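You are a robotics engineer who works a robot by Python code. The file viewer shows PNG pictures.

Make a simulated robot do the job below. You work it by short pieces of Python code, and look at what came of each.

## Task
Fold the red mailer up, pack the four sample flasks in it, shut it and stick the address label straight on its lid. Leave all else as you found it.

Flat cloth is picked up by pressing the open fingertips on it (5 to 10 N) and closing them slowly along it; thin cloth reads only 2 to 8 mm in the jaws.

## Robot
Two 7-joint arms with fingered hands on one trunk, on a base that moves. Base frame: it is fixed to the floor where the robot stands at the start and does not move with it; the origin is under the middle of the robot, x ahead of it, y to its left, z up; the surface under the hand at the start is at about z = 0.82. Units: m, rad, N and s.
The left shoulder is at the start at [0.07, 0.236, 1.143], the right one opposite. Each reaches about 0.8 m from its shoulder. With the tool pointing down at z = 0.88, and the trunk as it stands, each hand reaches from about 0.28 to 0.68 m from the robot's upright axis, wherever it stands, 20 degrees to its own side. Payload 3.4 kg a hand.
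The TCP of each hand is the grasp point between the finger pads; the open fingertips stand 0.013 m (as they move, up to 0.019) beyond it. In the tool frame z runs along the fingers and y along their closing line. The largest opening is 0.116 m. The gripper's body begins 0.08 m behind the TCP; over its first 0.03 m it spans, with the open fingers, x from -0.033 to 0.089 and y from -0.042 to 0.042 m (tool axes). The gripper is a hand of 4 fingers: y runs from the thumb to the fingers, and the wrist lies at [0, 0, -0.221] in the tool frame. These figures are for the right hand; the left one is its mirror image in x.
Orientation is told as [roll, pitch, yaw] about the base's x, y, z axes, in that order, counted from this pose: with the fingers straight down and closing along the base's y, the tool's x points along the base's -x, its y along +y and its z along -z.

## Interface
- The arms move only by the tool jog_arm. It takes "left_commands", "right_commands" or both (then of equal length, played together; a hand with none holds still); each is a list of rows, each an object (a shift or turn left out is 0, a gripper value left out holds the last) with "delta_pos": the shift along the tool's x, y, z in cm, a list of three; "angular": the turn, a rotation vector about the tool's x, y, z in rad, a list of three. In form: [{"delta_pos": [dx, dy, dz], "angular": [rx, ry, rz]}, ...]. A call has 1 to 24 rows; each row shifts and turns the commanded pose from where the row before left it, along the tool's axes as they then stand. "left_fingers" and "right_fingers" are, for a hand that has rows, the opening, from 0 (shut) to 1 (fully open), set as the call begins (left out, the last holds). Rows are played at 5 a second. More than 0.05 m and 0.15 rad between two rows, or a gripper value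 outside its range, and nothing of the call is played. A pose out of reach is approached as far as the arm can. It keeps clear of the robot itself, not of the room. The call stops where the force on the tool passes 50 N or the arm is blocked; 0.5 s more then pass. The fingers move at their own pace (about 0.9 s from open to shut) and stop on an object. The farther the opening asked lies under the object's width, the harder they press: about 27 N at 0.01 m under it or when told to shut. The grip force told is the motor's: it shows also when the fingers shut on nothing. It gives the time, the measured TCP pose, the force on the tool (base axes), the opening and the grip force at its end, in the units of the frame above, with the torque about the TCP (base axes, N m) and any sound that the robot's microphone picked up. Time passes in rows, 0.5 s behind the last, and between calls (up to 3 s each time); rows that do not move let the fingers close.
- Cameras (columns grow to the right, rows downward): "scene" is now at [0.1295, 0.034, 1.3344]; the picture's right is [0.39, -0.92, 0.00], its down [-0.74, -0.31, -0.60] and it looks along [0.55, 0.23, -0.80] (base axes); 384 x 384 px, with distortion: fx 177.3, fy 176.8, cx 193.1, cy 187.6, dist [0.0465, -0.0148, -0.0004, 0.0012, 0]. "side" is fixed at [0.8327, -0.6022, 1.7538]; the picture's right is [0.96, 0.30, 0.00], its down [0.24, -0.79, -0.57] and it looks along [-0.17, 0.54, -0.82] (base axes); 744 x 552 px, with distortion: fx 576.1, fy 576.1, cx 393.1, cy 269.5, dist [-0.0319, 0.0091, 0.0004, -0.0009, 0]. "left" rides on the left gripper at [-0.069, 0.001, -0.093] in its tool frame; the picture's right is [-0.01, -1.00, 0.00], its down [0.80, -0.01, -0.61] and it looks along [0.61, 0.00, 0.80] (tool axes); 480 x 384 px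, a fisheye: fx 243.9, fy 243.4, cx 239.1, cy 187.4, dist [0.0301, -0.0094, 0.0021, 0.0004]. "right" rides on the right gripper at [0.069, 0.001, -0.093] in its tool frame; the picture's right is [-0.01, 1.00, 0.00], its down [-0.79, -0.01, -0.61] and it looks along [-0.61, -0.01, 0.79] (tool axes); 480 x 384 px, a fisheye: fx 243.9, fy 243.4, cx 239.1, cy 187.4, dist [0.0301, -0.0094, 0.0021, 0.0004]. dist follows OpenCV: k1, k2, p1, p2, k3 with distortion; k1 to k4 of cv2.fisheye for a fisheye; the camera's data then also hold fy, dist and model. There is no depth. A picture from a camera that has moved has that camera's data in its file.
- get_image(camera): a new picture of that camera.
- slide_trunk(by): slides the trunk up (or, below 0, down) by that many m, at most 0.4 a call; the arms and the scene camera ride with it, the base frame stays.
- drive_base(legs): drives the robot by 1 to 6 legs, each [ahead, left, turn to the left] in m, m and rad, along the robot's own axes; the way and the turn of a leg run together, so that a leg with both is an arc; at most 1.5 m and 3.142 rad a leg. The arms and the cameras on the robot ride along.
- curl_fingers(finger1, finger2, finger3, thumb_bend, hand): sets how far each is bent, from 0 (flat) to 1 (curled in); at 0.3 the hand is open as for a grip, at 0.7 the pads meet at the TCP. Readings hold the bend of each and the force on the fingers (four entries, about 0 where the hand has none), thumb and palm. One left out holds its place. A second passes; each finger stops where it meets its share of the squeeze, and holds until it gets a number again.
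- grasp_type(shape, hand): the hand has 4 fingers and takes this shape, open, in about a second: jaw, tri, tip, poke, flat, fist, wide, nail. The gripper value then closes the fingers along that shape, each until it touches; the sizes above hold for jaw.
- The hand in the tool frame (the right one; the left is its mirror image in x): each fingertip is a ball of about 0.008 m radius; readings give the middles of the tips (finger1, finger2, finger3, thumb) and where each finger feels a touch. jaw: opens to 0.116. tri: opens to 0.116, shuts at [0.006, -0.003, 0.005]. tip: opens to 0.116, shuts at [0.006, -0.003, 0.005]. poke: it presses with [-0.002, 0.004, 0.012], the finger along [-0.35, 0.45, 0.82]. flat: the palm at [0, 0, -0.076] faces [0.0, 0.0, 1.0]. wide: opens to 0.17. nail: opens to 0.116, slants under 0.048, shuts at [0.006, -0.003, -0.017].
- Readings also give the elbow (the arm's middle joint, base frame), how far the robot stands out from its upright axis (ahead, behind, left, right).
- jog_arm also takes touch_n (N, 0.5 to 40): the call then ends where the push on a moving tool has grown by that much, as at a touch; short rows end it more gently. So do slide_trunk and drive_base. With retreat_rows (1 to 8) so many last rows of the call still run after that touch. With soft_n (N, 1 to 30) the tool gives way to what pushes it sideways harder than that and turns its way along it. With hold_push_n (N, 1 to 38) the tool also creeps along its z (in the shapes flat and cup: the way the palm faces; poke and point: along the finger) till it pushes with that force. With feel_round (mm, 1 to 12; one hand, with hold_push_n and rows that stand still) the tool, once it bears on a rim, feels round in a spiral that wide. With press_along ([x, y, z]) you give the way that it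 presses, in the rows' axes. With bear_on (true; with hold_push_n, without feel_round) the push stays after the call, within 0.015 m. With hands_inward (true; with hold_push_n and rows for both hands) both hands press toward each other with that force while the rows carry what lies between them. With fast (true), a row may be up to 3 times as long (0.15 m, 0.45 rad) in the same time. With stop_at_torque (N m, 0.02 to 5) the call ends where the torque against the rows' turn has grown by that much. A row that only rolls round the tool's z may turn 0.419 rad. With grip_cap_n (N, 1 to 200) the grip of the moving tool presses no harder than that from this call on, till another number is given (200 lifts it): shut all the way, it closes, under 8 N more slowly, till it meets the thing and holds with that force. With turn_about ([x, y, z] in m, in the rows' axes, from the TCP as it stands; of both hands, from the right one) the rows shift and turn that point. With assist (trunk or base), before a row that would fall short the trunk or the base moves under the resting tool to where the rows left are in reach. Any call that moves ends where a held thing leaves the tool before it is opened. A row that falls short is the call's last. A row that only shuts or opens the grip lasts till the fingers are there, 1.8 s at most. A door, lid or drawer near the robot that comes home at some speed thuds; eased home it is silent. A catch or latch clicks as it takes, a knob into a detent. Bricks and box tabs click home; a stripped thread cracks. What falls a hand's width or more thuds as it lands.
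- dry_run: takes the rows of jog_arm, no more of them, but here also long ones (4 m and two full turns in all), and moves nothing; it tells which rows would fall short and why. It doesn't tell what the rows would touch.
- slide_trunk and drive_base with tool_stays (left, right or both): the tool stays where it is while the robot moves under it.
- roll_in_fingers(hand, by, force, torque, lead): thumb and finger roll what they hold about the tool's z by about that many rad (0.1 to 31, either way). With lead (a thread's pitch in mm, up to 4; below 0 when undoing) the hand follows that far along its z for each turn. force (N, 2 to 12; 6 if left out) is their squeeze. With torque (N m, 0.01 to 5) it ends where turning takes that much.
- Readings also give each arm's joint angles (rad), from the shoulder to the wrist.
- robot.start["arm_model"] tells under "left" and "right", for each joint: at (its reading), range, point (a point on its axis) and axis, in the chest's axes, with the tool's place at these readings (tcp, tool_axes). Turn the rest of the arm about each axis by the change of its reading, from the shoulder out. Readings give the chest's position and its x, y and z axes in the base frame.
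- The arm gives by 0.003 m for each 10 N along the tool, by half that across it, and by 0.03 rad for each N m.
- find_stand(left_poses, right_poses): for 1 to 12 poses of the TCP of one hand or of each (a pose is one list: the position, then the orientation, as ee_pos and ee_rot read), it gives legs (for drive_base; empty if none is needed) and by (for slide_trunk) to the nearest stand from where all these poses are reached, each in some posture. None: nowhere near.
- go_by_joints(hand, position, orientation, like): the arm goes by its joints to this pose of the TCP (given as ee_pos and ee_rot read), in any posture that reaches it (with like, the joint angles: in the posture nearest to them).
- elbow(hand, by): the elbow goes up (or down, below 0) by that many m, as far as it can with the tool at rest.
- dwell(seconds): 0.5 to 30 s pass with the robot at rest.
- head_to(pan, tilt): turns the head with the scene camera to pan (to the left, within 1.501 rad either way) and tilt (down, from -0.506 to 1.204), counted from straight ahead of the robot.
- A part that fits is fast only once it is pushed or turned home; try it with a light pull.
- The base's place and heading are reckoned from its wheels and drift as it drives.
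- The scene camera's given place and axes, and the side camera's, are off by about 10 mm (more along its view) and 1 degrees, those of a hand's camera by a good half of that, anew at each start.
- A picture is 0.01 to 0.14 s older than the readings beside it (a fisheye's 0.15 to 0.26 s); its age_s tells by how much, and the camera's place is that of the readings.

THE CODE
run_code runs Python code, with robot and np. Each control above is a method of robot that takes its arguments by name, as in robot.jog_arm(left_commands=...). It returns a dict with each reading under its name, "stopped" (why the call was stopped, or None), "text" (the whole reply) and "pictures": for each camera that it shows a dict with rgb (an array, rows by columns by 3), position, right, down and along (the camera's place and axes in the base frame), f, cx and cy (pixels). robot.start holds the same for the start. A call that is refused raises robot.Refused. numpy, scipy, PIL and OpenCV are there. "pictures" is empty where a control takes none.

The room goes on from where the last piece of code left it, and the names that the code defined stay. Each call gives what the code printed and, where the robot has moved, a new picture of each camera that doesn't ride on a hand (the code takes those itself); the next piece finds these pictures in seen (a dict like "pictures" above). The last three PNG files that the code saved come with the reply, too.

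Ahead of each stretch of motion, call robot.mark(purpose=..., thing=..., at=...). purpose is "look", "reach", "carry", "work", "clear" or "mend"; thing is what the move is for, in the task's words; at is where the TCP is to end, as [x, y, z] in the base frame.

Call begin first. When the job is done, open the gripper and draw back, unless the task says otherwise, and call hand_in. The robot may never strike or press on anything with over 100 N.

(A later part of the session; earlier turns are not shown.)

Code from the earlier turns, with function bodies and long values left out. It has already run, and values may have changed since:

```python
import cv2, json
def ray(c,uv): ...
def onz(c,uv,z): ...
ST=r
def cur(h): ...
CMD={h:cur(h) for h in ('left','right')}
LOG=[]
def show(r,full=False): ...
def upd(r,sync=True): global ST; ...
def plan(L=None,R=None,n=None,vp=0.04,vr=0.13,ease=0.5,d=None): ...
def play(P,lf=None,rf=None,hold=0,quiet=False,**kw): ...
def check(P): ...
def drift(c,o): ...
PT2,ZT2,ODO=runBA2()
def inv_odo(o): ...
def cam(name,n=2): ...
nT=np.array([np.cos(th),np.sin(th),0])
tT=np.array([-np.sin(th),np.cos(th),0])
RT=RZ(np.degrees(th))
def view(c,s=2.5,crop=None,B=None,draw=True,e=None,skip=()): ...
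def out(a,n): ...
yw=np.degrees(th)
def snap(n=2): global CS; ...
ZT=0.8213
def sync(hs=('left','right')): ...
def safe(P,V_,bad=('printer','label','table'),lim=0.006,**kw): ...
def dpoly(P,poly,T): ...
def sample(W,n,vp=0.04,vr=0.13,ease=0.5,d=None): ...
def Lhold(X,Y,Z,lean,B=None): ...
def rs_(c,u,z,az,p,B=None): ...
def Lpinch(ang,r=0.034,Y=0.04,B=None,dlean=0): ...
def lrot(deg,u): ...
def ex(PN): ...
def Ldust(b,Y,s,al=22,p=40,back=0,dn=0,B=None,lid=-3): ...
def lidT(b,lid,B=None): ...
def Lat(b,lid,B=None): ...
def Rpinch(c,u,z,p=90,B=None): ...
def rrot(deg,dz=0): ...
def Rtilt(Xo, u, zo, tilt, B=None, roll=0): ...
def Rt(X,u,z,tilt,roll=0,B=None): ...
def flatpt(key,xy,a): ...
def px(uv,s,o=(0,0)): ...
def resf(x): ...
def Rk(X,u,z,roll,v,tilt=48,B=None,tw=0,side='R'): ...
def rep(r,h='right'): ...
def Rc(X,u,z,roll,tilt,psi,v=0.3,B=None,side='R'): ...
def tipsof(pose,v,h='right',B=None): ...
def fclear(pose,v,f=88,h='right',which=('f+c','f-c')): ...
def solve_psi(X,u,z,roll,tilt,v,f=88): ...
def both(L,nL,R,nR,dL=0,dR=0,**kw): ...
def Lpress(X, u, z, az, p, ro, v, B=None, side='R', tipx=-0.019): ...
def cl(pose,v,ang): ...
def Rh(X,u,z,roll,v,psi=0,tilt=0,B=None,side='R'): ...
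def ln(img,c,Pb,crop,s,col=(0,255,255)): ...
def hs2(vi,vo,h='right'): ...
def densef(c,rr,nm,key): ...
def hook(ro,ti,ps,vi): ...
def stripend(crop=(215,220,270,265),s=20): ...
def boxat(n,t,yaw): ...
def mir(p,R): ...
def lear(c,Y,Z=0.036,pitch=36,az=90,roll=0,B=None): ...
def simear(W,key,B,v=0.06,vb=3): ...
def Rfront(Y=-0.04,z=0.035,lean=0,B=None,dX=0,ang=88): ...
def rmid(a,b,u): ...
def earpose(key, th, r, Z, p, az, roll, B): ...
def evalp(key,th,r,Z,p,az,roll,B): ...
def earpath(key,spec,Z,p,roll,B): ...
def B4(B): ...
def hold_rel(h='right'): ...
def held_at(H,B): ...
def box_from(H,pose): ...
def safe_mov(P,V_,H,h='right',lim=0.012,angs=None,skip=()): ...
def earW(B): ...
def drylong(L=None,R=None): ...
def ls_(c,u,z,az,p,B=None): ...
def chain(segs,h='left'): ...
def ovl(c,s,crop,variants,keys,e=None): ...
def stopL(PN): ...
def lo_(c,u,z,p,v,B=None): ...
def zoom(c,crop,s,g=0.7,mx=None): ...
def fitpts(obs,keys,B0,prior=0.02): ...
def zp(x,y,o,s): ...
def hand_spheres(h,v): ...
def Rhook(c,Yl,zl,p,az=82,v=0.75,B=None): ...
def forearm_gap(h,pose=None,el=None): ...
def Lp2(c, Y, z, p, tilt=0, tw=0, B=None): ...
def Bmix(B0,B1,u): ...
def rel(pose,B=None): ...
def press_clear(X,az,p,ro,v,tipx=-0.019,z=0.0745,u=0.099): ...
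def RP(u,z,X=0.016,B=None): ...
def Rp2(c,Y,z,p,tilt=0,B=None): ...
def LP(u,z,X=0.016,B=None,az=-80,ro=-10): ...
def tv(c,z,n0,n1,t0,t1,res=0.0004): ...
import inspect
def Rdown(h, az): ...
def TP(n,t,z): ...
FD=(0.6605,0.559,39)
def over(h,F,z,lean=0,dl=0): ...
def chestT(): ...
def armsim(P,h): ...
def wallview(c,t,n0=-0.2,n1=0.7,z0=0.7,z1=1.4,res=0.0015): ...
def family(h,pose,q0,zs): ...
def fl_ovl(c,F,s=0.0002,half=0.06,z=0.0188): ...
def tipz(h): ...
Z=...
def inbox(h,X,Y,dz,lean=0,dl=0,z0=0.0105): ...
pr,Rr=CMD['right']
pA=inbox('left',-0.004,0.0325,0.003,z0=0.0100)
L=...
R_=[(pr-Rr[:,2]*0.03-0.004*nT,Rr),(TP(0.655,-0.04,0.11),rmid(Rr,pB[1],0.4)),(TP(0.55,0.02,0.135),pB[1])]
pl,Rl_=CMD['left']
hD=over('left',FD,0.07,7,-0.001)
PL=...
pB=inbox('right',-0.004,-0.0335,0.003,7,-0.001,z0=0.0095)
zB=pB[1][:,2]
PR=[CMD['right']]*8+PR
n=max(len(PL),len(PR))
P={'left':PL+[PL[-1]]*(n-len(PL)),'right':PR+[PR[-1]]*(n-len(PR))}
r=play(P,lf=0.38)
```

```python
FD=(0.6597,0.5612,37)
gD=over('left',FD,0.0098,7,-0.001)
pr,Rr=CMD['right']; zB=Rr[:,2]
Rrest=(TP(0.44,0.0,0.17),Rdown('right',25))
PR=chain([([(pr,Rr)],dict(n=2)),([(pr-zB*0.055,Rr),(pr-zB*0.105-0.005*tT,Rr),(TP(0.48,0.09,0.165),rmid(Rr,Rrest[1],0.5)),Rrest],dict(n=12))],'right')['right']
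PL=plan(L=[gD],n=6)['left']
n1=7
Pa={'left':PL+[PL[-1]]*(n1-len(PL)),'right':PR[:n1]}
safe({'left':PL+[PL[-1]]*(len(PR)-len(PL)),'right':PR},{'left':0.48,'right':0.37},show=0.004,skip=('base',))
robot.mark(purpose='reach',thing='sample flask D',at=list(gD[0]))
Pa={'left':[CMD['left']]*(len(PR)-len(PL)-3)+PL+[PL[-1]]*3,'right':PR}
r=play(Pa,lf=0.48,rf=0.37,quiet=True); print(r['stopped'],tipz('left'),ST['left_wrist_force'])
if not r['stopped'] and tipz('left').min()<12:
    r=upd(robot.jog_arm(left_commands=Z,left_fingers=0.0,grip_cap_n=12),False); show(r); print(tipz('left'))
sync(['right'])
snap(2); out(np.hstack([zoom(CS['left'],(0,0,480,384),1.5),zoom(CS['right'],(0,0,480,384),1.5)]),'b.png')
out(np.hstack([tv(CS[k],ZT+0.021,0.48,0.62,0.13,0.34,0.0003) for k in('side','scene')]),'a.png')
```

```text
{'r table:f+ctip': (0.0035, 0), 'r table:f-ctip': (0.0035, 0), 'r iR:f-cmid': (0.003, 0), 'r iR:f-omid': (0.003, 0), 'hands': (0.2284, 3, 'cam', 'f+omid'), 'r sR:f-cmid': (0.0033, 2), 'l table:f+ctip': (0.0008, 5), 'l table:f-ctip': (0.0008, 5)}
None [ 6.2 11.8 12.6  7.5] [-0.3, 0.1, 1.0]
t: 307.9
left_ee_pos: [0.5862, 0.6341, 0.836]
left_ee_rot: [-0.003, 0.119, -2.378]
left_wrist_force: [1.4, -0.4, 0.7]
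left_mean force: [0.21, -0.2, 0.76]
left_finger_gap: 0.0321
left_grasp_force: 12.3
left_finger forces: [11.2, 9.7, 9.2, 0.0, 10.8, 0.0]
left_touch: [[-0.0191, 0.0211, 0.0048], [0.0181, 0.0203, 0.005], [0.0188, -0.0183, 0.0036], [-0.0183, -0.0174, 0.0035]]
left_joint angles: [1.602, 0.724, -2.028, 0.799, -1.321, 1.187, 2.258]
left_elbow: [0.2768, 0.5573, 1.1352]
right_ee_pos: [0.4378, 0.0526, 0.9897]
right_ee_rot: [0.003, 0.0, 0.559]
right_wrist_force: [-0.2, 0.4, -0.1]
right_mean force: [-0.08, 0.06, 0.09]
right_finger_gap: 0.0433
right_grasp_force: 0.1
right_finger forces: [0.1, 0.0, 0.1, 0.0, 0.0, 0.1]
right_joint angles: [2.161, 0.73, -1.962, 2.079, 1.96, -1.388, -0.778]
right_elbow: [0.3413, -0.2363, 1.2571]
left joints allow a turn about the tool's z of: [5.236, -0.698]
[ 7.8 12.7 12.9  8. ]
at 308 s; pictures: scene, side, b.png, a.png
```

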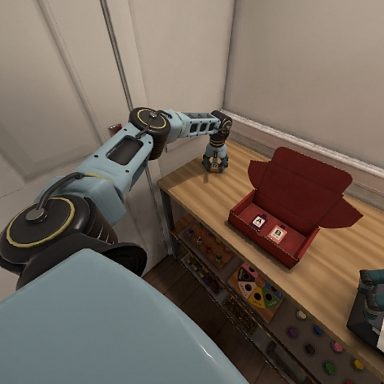

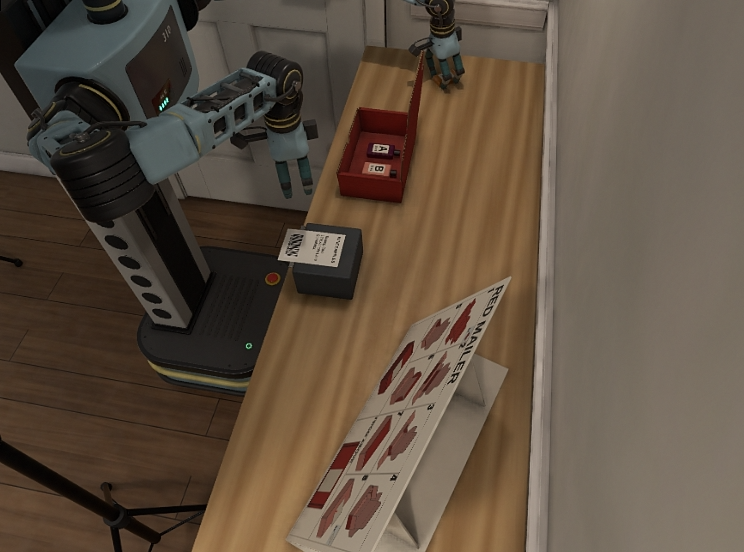

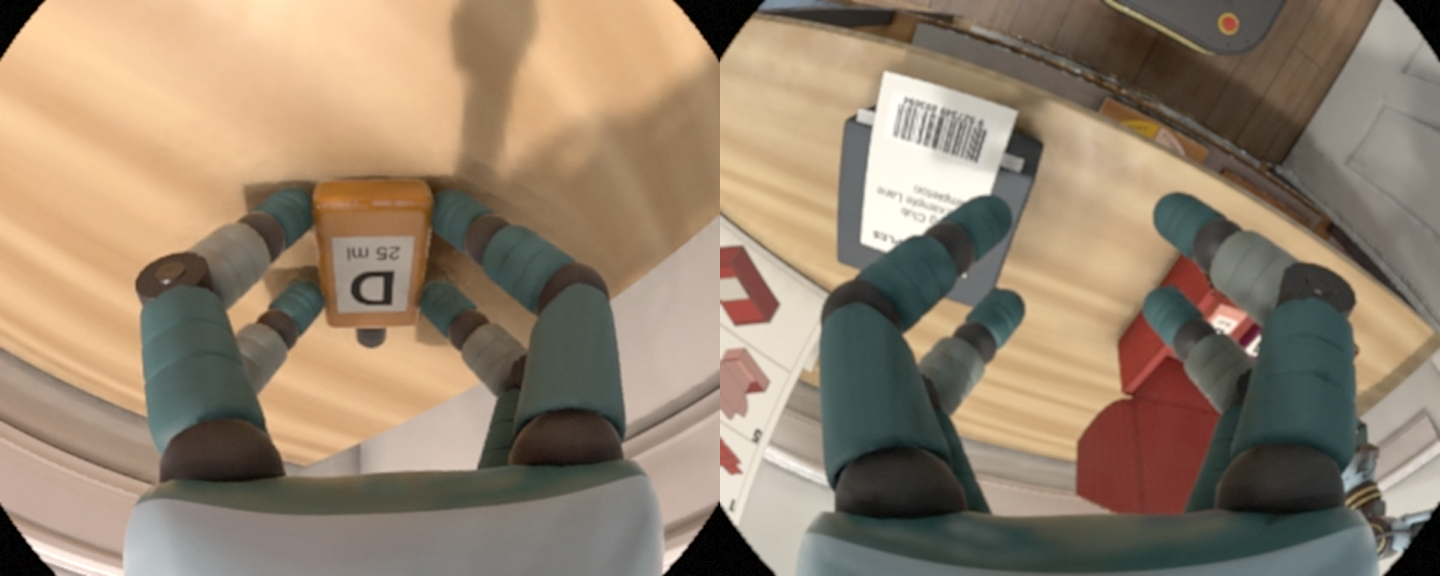

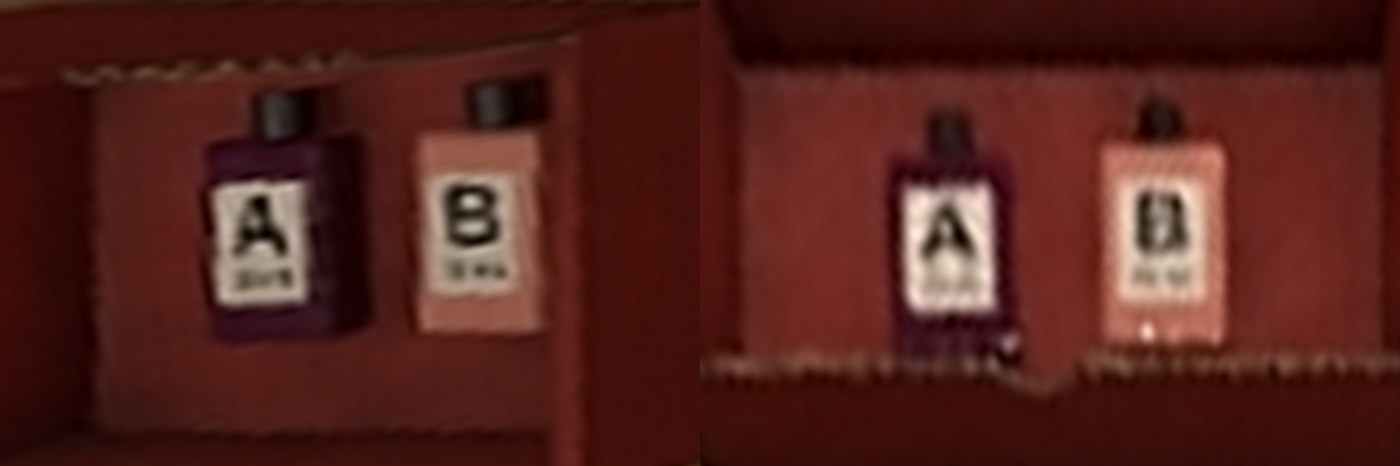

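```python
print(ST['t'],cur('left')[0],CMD['left'][0])
pl,Rl_=CMD['left']
pD=inbox('left',-0.0045,0.0312,0.0024+0.024,7,-0.001,z0=0.0098); zD=pD[1][:,2]
L=[(pl-Rl_[:,2]*0.035,Rl_),(TP(0.60,0.52,0.10),rmid(Rl_,pD[1],0.25)),(TP(0.55,0.42,0.13),rmid(Rl_,pD[1],0.7)),(pD[0]-zD*0.088+0.03*tT,pD[1]),(pD[0]-zD*0.065+0.002*tT,pD[1]),(pD[0]-zD*0.035,pD[1]),pD]
P=plan(L=L,n=19)
ok=safe(P,{'left':0.3,'right':0.37},show=0.012,skip=('base',)); ok2=check(P)
if ok2:
    robot.mark(purpose='carry',thing='sample flask D',at=list(pD[0]-[0,0,0.006]))
    r=play(P,quiet=True); print(r['stopped'],tipz('left'),ST['left_wrist_force'])
    if not r['stopped']:
        r=play(plan(L=[(pD[0]-[0,0,0.010],pD[1])],n=5,ease=0),touch_n=1.5); rep(r,'left')
snap(2); out(zoom(CS['left'],(0,0,480,384),2),'b.png')
```

```text
307.9 [0.5862 0.6341 0.836 ] [0.58618048 0.6355383  0.83738347]
{'hands': (0.159, 18, 'wrist', 'f+omid'), 'l sL:f-cmid': (0.0082, 18), 'l sL:f-omid': (0.0103, 18), 'l iL:f-cmid': (0.0082, 18), 'l iL:f-omid': (0.0103, 18)}
19 rows: every row is in reach
None [34.6 39.5 39.6 34.6] [0.2, -0.5, -0.1]
STOPPED: stopped in row 5 (left hand): the force on the tool changed by as much as was asked; the commanded pose now lies on the row's line, as far along as the tool got
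t: 314.5
left_ee_pos: [0.5081, 0.328, 0.8555]
left_ee_rot: [0.002, 0.121, -3.01]
left_wrist_force: [1.4, 0.3, -1.1]
left_finger_gap: 0.0324
left_grasp_force: 12.2
left_finger forces: [11.0, 11.0, 11.1, 0.0, 10.8, 0.0]
left_touch: [[-0.0191, 0.0213, 0.005], [0.0181, 0.0193, 0.0051], [0.0186, -0.0183, 0.0051], [-0.0177, -0.017, 0.0041]]
left_joint angles: [1.773, 0.639, -2.026, 1.766, -1.588, 1.157, 2.695]
left_elbow: [0.2893, 0.5414, 1.1805]
right_ee_pos: [0.4362, 0.0506, 0.9899]
right_ee_rot: [0.003, 0.0, 0.559]
right_wrist_force: [0.3, -0.1, 0.5]
right_finger_gap: 0.0433
right_grasp_force: 0.1
right_finger forces: [0.0, 0.0, 0.0, 0.0, 0.0, 0.0]
right_joint angles: [2.157, 0.73, -1.965, 2.08, 1.955, -1.382, -0.777]
right_elbow: [0.3435, -0.2374, 1.2597]
left joints allow a turn about the tool's z of: [5.585, -0.175]
stopped in row 5 (left hand): the force on the tool changed by as much as was asked; the commanded pose now lies on the row's line, as far along as the tool got
left off plan mm [-0.5  0.2  1.7] deg 0.1
left tips [[-24.6, 5.0, 26.9], [12.5, 5.6, 31.8], [12.4, 55.2, 31.8], [-24.6, 54.3, 26.8]] F [ 1.4  0.1 -1.1] [0.58, 0.58, 0.59, 0.6]
at 314 s; pictures: scene, side, b.png
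```

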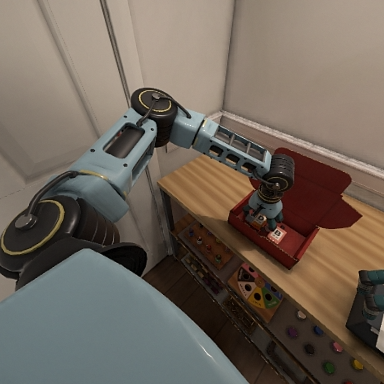

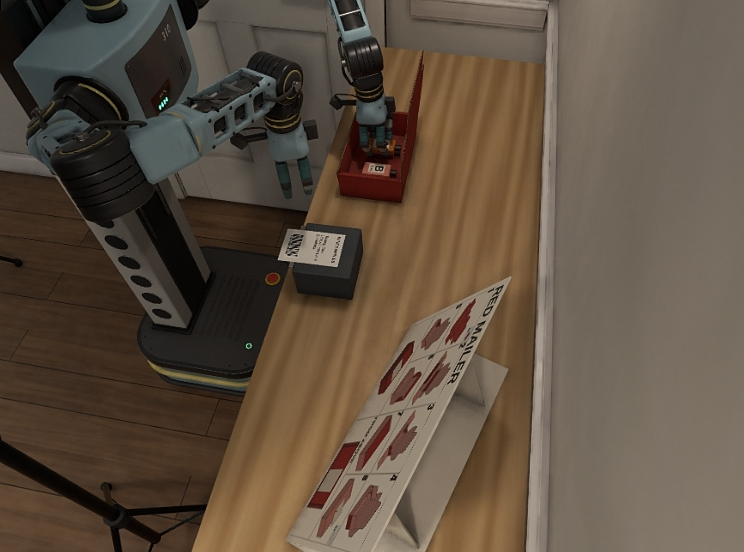

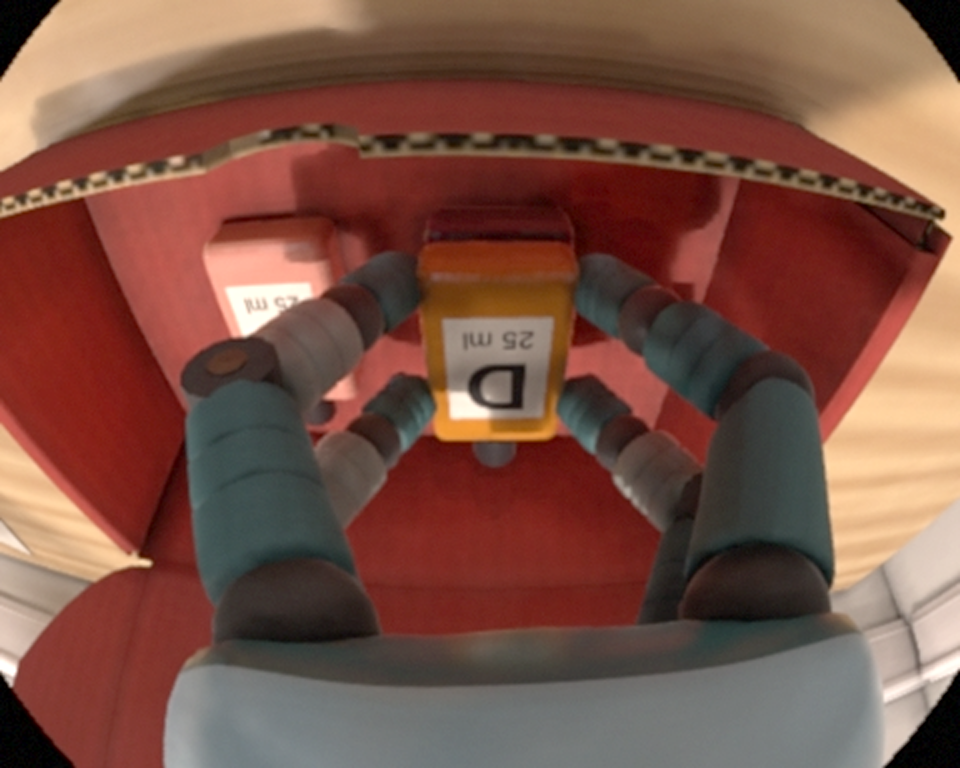

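```python
pl,Rl_=CMD['left']; zD=Rl_[:,2]
Lrest=(TP(0.44,0.33,0.17),Rdown('left',-25))
P=chain([([(pl,Rl_)],dict(n=2)),([(pl-zD*0.045,Rl_),(pl-zD*0.09,Rl_),Lrest],dict(n=9))],'left')
safe(P,{'left':0.38,'right':0.37},show=0.006,skip=('base',)); 
if check(P):
    robot.mark(purpose='clear',thing='sample flask D',at=list(Lrest[0]))
    r=play(P,lf=0.38); sync()
    snap(3); CSb=dict(CS)
    out(np.hstack([tv(CS[k],ZT+0.036,0.48,0.62,0.13,0.34,0.0003) for k in('side','scene')]),'a.png')
    robot.mark(purpose='look',thing='sample flask C',at=list(cur('right')[0]))
    r=upd(robot.head_to(pan=-1.35,tilt=0.35),False)
    c=cam('scene',3); Cs1=c; out(view(c,3,draw=False),'b.png')
```

```text
{'l sL:f-cmid': (0.0049, 0), 'l sL:f-omid': (0.0054, 0), 'l iL:f-cmid': (0.0049, 0), 'l iL:f-omid': (0.0054, 0), 'hands': (0.153, 5, 'wrist', 'wrist')}
11 rows: every row is in reach
t: 317.9
left_ee_pos: [0.3998, 0.3792, 0.9921]
left_ee_rot: [-0.002, 0.002, 2.824]
left_wrist_force: [-0.6, 0.0, -0.2]
left_finger_gap: 0.0433
left_grasp_force: 0.0
left_finger forces: [0.0, 0.1, 0.0, 0.0, 0.0, 0.1]
left_joint angles: [2.061, 1.033, -1.871, 2.145, -1.302, 1.546, 2.201]
left_elbow: [0.1943, 0.6085, 1.2159]
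right_ee_pos: [0.4359, 0.051, 0.9901]
right_ee_rot: [0.003, 0.0, 0.559]
right_wrist_force: [-0.1, 0.4, 0.7]
right_finger_gap: 0.0433
right_grasp_force: 0.0
right_finger forces: [0.1, 0.1, 0.0, 0.0, 0.0, 0.1]
right_joint angles: [2.155, 0.73, -1.965, 2.079, 1.955, -1.382, -0.778]
right_elbow: [0.3432, -0.2381, 1.2566]
left joints allow a turn about the tool's z of: [5.236, -0.873]
left off plan mm [ 2.8 -1.4  0.8] deg 0.2
at 320 s; pictures: scene, side, a.png, b.png
```

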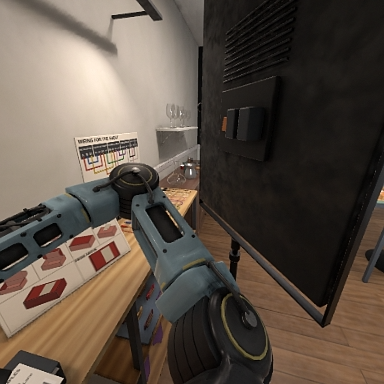

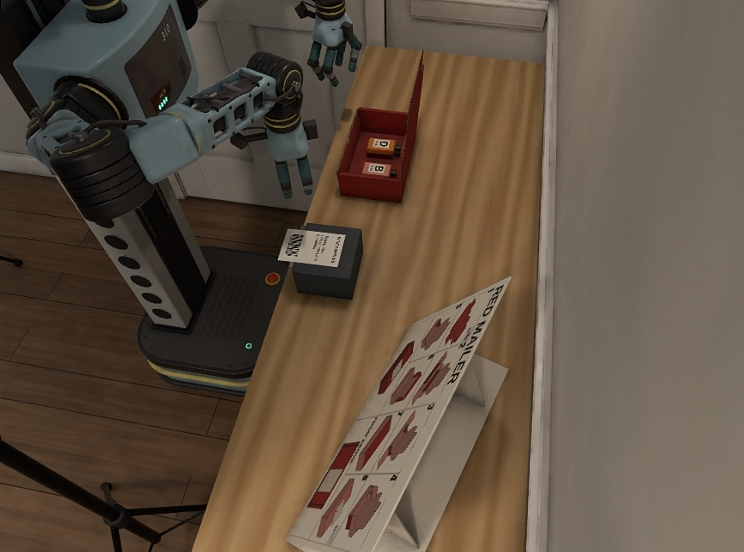

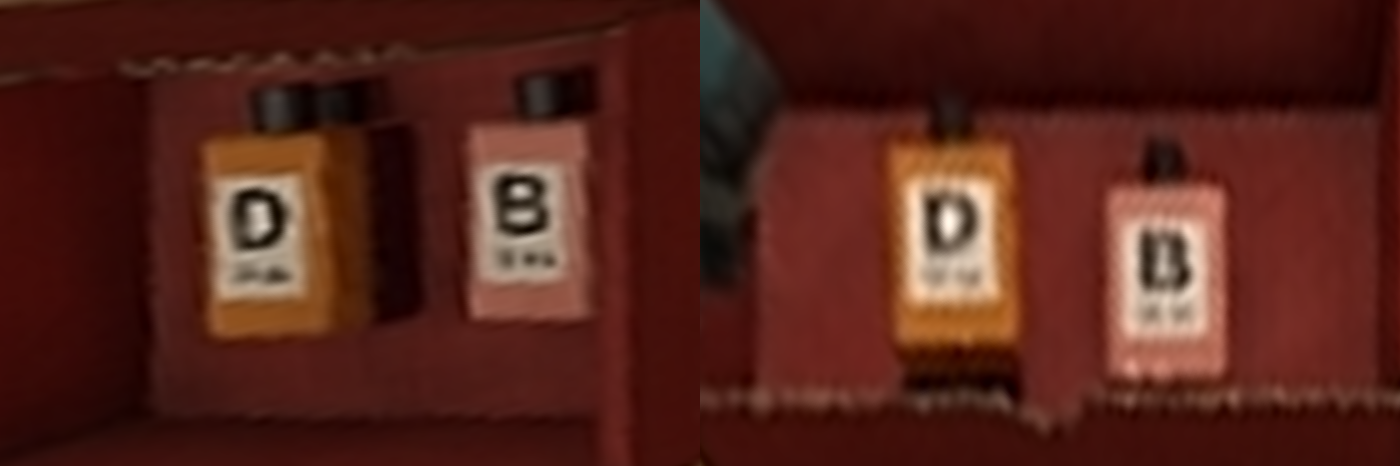

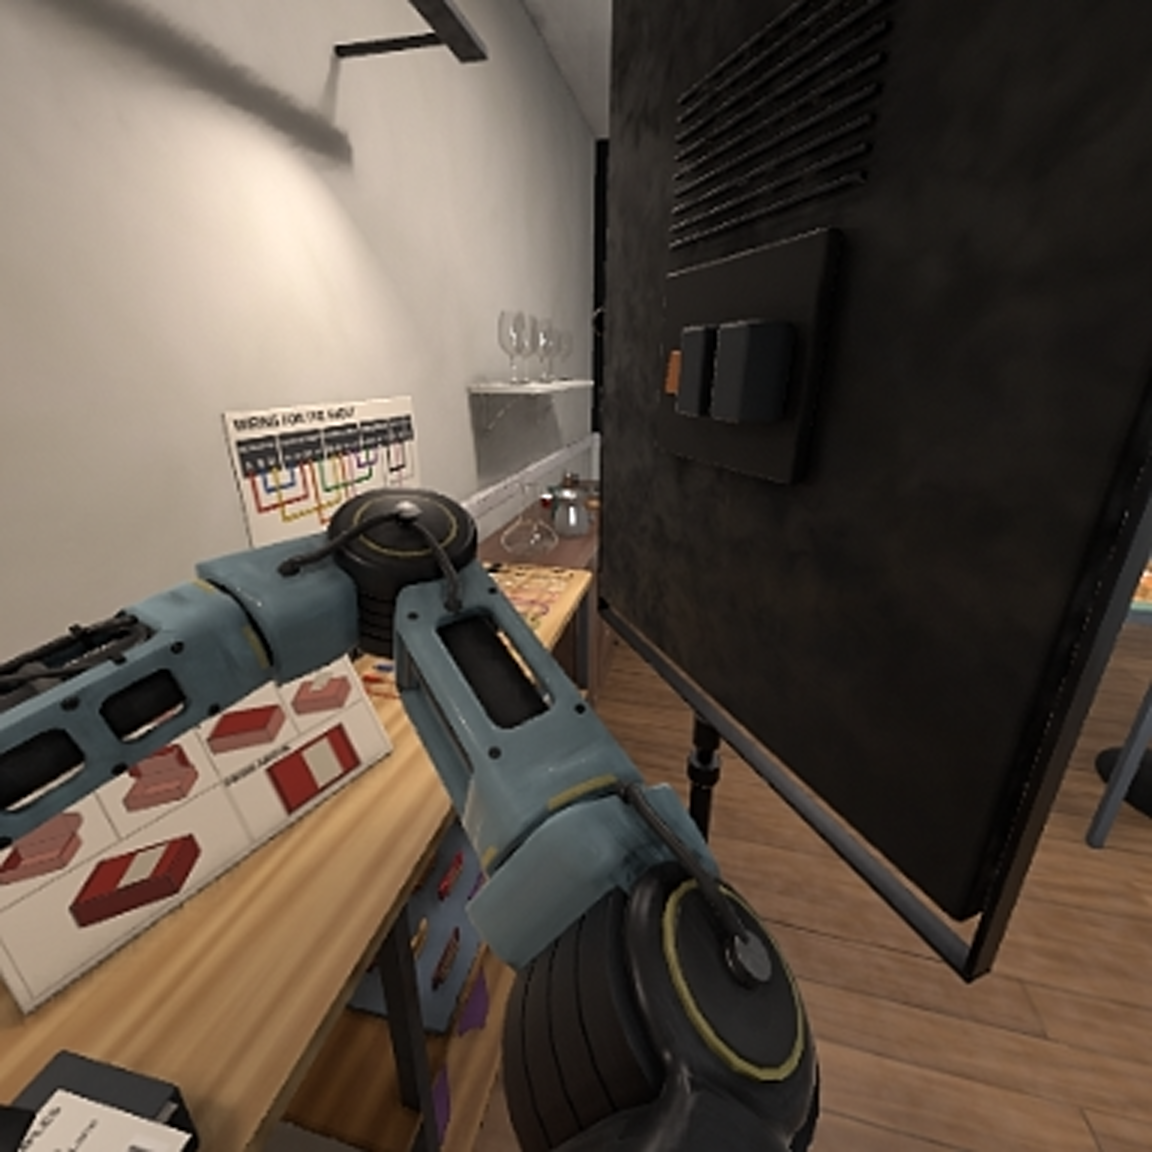

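```python
c=Cs1; o=np.array(c['position']); print((o@RT).round(3))
def zq(x,y,s=3): return np.array([(x+0.5)/s-0.5,(y+0.5)/s-0.5])
v=ray(c,zq(706,716))[0]; pole=np.array([0.159,-0.523]); s=((pole-o[:2])@v[:2])/(v[:2]@v[:2]); pj=o+s*v; print('yoke mid',(pj@RT).round(3))
for nm,xy in [('far end',(600,612)),('near end',(975,980))]: print(nm,(onz(c,zq(*xy),pj[2])@RT).round(3))
for nm,xy,z in [('leg of other table',(1098,845),0),('round foot',(1097,770),0),('table far corner',(592,570),ZT)]: print(nm,(onz(c,zq(*xy),z)@RT).round(3))
print(ST['text'])
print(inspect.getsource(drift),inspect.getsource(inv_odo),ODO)
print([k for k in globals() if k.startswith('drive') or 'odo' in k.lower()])
```

```text
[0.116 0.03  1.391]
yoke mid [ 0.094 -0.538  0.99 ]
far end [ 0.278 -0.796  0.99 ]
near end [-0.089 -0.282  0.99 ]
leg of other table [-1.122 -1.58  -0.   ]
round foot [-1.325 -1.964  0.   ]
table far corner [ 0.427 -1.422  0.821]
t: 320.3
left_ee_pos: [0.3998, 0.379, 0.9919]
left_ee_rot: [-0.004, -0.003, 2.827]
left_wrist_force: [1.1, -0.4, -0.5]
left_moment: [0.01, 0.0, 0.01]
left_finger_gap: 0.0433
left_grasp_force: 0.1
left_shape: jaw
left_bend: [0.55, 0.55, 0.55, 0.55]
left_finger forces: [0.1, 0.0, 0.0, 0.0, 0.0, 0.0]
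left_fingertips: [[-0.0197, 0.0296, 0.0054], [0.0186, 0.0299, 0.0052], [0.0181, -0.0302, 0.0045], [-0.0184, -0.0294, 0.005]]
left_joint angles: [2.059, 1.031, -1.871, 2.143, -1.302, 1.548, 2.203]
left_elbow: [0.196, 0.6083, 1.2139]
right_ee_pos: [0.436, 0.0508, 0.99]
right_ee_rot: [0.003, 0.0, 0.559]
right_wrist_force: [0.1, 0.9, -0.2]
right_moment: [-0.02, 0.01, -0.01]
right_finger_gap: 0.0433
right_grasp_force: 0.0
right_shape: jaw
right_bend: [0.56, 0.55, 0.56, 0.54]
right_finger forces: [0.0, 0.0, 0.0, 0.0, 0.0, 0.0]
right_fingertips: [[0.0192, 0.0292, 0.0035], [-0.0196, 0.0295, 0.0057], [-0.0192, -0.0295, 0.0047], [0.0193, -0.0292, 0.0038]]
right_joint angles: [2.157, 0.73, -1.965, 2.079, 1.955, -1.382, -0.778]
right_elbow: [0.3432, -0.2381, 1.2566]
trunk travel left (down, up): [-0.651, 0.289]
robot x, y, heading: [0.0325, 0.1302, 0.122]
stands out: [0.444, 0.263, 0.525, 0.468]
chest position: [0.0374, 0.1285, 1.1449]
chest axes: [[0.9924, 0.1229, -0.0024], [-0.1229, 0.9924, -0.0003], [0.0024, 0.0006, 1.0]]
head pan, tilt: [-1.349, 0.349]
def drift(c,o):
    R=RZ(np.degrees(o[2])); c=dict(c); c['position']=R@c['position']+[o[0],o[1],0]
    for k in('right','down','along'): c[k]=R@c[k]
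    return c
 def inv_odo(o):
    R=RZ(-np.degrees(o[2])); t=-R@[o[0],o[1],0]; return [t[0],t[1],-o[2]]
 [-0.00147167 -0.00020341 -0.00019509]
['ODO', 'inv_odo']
at 320 s; pictures: none, as the robot has not moved
```

```python
c=cam('side',4)
im=tv(c,0.0,-1.1,0.6,-0.9,0.8,0.0018); im=(np.clip(im/110.,0,1)**0.7*255).astype(np.uint8)
for n in np.arange(-1.0,0.6,0.2): cv2.putText(im,'%.1f'%n,(2,int((0.6-n)/0.0018)),0,0.5,(0,255,255))
for t in np.arange(-0.8,0.8,0.2): cv2.putText(im,'%.1f'%t,(int((0.8-t)/0.0018),14),0,0.5,(255,255,0))
out(im,'a.png'); out(np.hstack([zoom(c,(0,150,100,330),5,0.6),zoom(c,(0,372,220,552),5,0.6)]),'b.png')
c2=cam('right',2); c3=cam('left',2); out(np.hstack([zoom(c3,(0,0,480,384),1.5),zoom(c2,(0,0,480,384),1.5)]),'c.png')
```

```text
at 320 s; pictures: a.png, b.png, c.png
```

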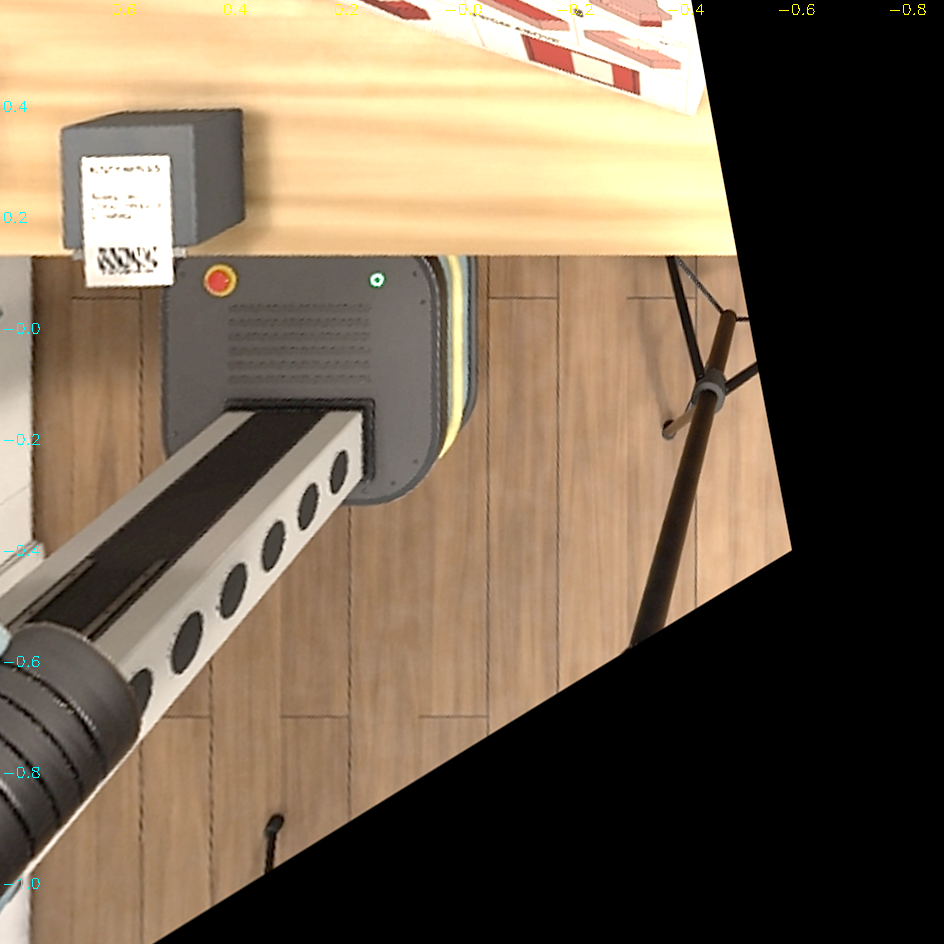

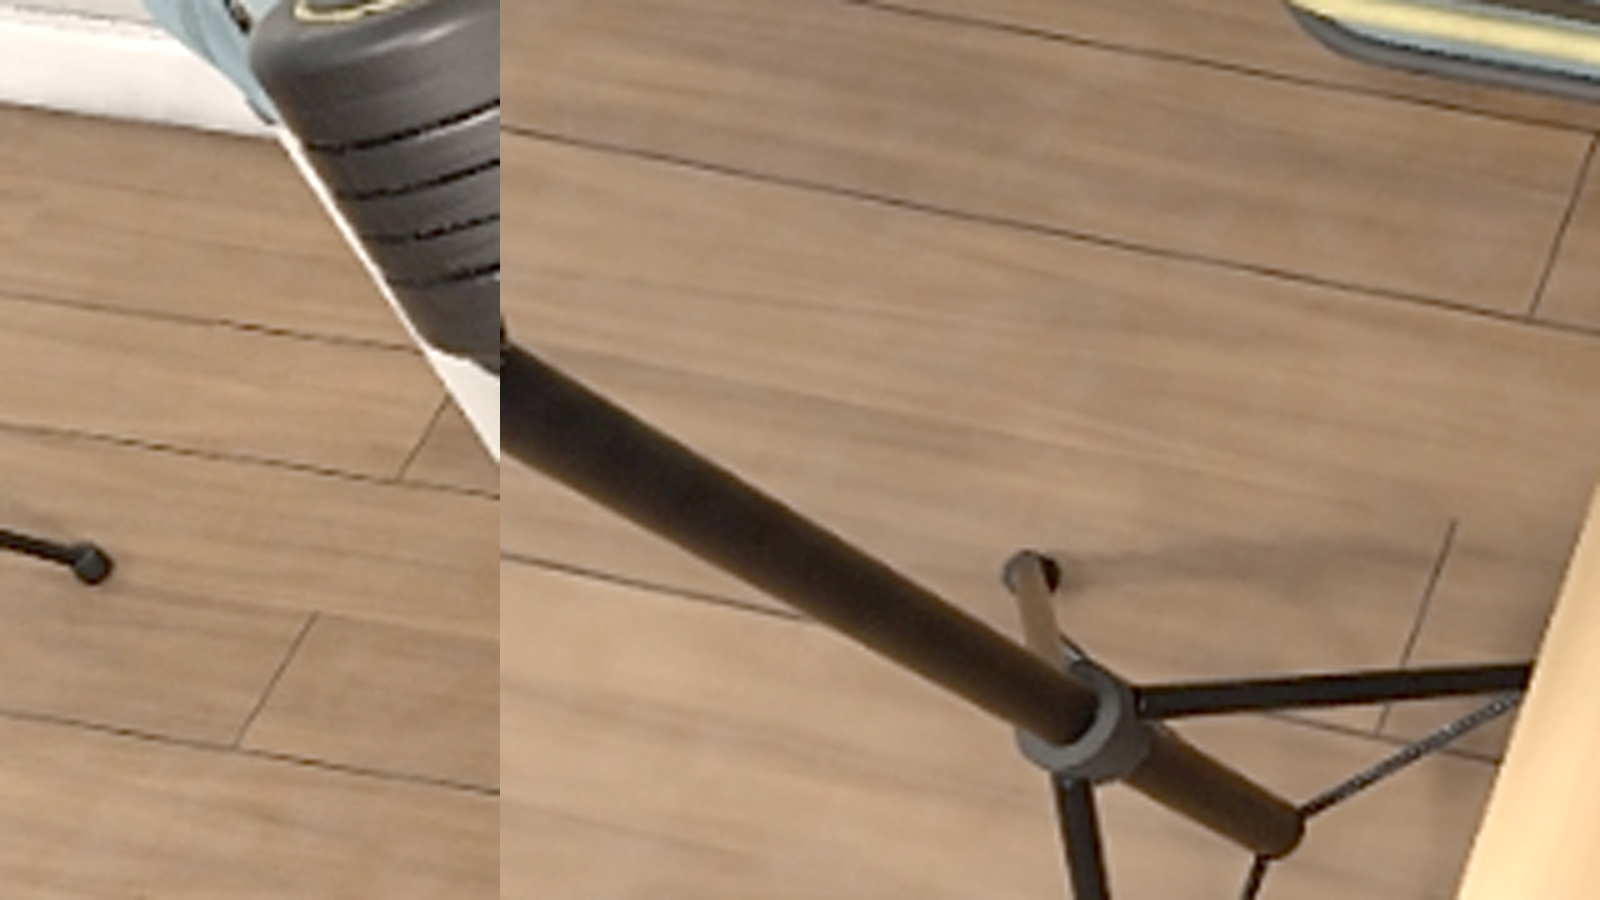

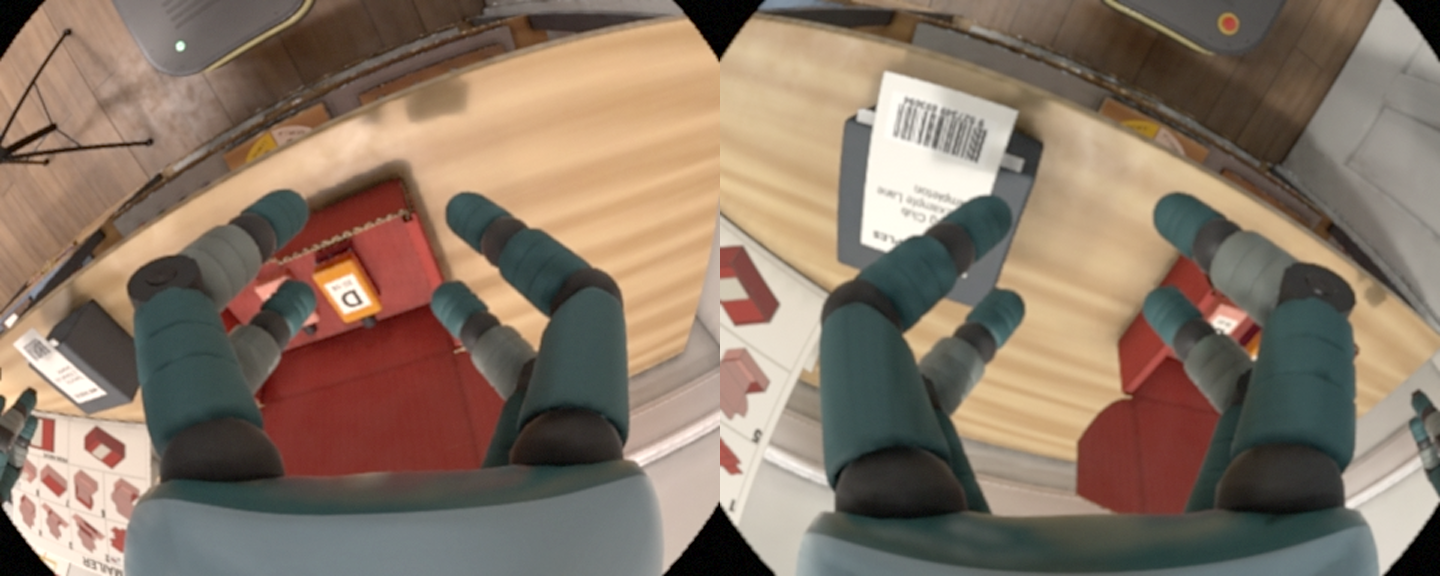

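```python
for h,ps in [('right',(TP(0.44,0.10,0.17),Rdown('right',35))),('right',(TP(0.44,0.14,0.17),Rdown('right',35))),('right',(TP(0.47,0.10,0.17),Rdown('right',35))),('right',(TP(0.44,0.10,0.22),Rdown('right',35))),('left',(TP(0.44,0.29,0.17),Rdown('left',-35))),('left',(TP(0.44,0.26,0.17),Rdown('left',-35)))]:
    P=plan(**{('L' if h=='left' else 'R'):[ps]},n=5); print(h,(ps[0]@RT).round(3),armsim(P,h)[-1])
    family(h,ps,ST[h+'_joint angles'],[1.3,1.4])
print([ (l['stands out'],(np.array(l['right_elbow'])@RT).round(3),(np.array(l['left_elbow'])@RT).round(3)) for l in LOG[-12::2]])
```

```text
right [0.44  0.1   0.991] (array([ 2.08,  0.37, -1.87,  1.87,  2.  , -1.35, -0.81]), np.float64(0.0), array([ 0.356, -0.188,  1.267]))
   1.3 [ 2.23  0.32 -2.02  1.87  2.14 -1.23 -0.88] 0.0 [ 0.34  -0.175  1.299]
   1.4 [ 2.7  -0.07 -2.49  1.87  2.86 -0.9  -1.38] 0.0 [ 0.258 -0.078  1.38 ]
right [0.44  0.14  0.991] (array([ 2.06,  0.24, -1.85,  1.75,  2.02, -1.35, -0.78]), np.float64(0.0), array([ 0.365, -0.151,  1.266]))
   1.3 [ 2.21  0.18 -2.    1.75  2.18 -1.23 -0.85] 0.0 [ 0.347 -0.137  1.299]
   1.4 [ 2.64 -0.14 -2.42  1.75  2.86 -0.94 -1.3 ] 0.0 [ 0.267 -0.056  1.37 ]
right [0.47  0.1   0.991] (array([ 2.05,  0.35, -1.88,  1.75,  2.  , -1.37, -0.89]), np.float64(0.0), array([ 0.361, -0.181,  1.26 ]))
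   1.3 [ 2.23  0.27 -2.08  1.75  2.18 -1.23 -0.98] 0.0 [ 0.343 -0.163  1.299]
   1.4 [ 2.63 -0.09 -2.52  1.75  2.86 -0.94 -1.43] 0.0 [ 0.274 -0.073  1.369]
right [0.44  0.1   1.041] (array([ 2.15,  0.38, -1.81,  1.81,  2.1 , -1.45, -0.85]), np.float64(0.0), array([ 0.345, -0.189,  1.285]))
   1.3 [ 2.23  0.36 -1.88  1.81  2.16 -1.4  -0.88] 0.0 [ 0.337 -0.184  1.299]
   1.4 [ 2.76 -0.   -2.44  1.81  2.86 -1.05 -1.37] 0.0 [ 0.243 -0.095  1.39 ]
left [0.44  0.29  0.991] (array([ 2.03,  0.91, -1.84,  2.11, -1.28,  1.51,  2.12]), np.float64(0.0), array([0.293, 0.557, 1.223]))
   1.3 [ 2.45  0.75 -2.31  2.11 -1.06  1.24  2.  ] 0.0 [0.271 0.528 1.299]
   1.4 [ 2.67  0.54 -2.57  2.11 -0.82  1.04  1.84] 0.0001 [0.251 0.486 1.35 ]
left [0.44  0.26  0.991] (array([ 2.02,  0.8 , -1.83,  2.08, -1.27,  1.49,  2.18]), np.float64(0.0), array([0.311, 0.536, 1.23 ]))
   1.3 [ 2.38  0.67 -2.22  2.08 -1.05  1.24  2.07] 0.0 [0.289 0.51  1.299]
   1.4 [ 2.69  0.38 -2.57  2.08 -0.69  0.96  1.82] 0.0001 [0.255 0.446 1.367]
[([0.562, 0.263, 0.485, 0.349], array([ 0.387, -0.16 ,  1.205]), array([0.329, 0.53 , 1.188])), ([0.706, 0.263, 0.559, 0.338], array([ 0.396, -0.143,  1.128]), array([0.207, 0.62 , 1.153])), ([0.546, 0.263, 0.438, 0.42], array([ 0.349, -0.223,  1.248]), array([0.363, 0.489, 1.17 ])), ([0.668, 0.263, 0.503, 0.468], array([ 0.31 , -0.276,  1.257]), array([0.342, 0.52 , 1.135])), ([0.523, 0.263, 0.452, 0.469], array([ 0.312, -0.277,  1.26 ]), array([0.349, 0.5  , 1.183])), ([0.444, 0.263, 0.525, 0.468], array([ 0.312, -0.278,  1.257]), array([0.266, 0.581, 1.216]))]
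at 320 s; pictures: none, as the robot has not moved
```

```python
Lrest=(TP(0.435,0.297,0.17),Rdown('left',-15)); Rrest=(TP(0.44,0.135,0.17),Rdown('right',20))
P=plan(L=[Lrest],R=[Rrest],n=5)
ok=safe(P,{'left':0.38,'right':0.37},show=0.03)
if ok and check(P):
    robot.mark(purpose='reach',thing='sample flask C',at=[0.71,-0.96,0.84])
    r=play(P); sync(); print(ST['stands out'])
def basept():
    x,y,h=ST['robot x, y, heading']; return np.array([x,y,0])@nT,np.array([x,y,0])@tT,np.degrees(h)-yw
def legs_to(W):
    n,t,h=basept(); o=[]
    for (n2,t2,h2) in W:
        d=np.array([n2-n,t2-t]); a=np.radians(h); dh=np.radians(h2-h)
        loc=np.array([[np.cos(a),np.sin(a)],[-np.sin(a),np.cos(a)]])@d
        if abs(dh)>1e-6:
            Vm=np.array([[np.sin(dh),-(1-np.cos(dh))],[1-np.cos(dh),np.sin(dh)]])/dh; loc=np.linalg.solve(Vm,loc)
        o.append([round(float(loc[0]),4),round(float(loc[1]),4),round(float(dh),4)]); n,t,h=n2,t2,h2
    return o
def drive(W,**kw):
    lg=legs_to(W); print(lg); r=upd(robot.drive_base(legs=lg,**kw),True); show(r); print('base',np.round(basept(),3),ST['stands out']); return r
print(basept())
if ST['stands out'][3]<0.37 and ST['stands out'][2]<0.53:
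    drive([(-0.22,0.15,basept()[2])])
    Cs2=cam('scene',3); out(view(Cs2,3,draw=False),'b.png')
```

```text
{'hands': (0.0289, 4, 'f+omid', 'f+omid')}
5 rows: every row is in reach
t: 321.8
left_ee_pos: [0.3944, 0.349, 0.9904]
left_ee_rot: [-0.008, -0.005, 2.997]
left_wrist_force: [-1.2, 0.5, 0.0]
left_finger_gap: 0.0433
left_grasp_force: 0.0
left_finger forces: [0.0, 0.0, 0.0, 0.0, 0.1, 0.1]
left_joint angles: [2.058, 0.941, -1.864, 2.155, -1.279, 1.517, 2.466]
left_elbow: [0.2153, 0.5938, 1.2226]
right_ee_pos: [0.4217, 0.1911, 0.9922]
right_ee_rot: [0.001, 0.001, 0.47]
right_wrist_force: [0.6, -0.3, -1.6]
right_finger_gap: 0.0433
right_grasp_force: 0.1
right_finger forces: [0.0, 0.0, 0.0, 0.1, 0.0, 0.1]
right_joint angles: [2.08, 0.241, -1.864, 1.77, 2.035, -1.335, -0.518]
right_elbow: [0.3786, -0.1078, 1.2729]
left joints allow a turn about the tool's z of: [5.411, -0.524]
right joints allow a turn about the tool's z of: [4.014, -2.443]
left off plan mm [-1.6  1.8 -0.9] deg 0.6
right off plan mm [1.2 4.1 0.9] deg 0.1
[0.439, 0.263, 0.509, 0.332]
(np.float64(0.04795033861778844), np.float64(0.1253357691420906), np.float64(0.07001414779523873))
[[-0.2679, 0.025, 0.0]]
t: 324.4
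left_ee_pos: [0.1244, 0.3395, 0.9898]
left_ee_rot: [-0.005, -0.003, 2.992]
left_wrist_force: [-0.7, 0.0, -0.1]
left_finger_gap: 0.0433
left_grasp_force: 0.1
left_finger forces: [0.1, 0.0, 0.0, 0.1, 0.2, 0.0]
left_joint angles: [2.058, 0.944, -1.864, 2.157, -1.281, 1.515, 2.466]
left_elbow: [-0.054, 0.5897, 1.2245]
right_ee_pos: [0.1511, 0.1802, 0.9915]
right_ee_rot: [0.001, 0.0, 0.467]
right_wrist_force: [0.1, -0.4, 0.1]
right_finger_gap: 0.0433
right_grasp_force: 0.1
right_finger forces: [0.1, 0.1, 0.0, 0.1, 0.0, 0.0]
right_joint angles: [2.08, 0.244, -1.864, 1.772, 2.035, -1.335, -0.52]
right_elbow: [0.1053, -0.1172, 1.2707]
base [-0.221  0.146 -0.159] [0.44, 0.263, 0.509, 0.333]
at 324 s; pictures: scene, side, b.png
```

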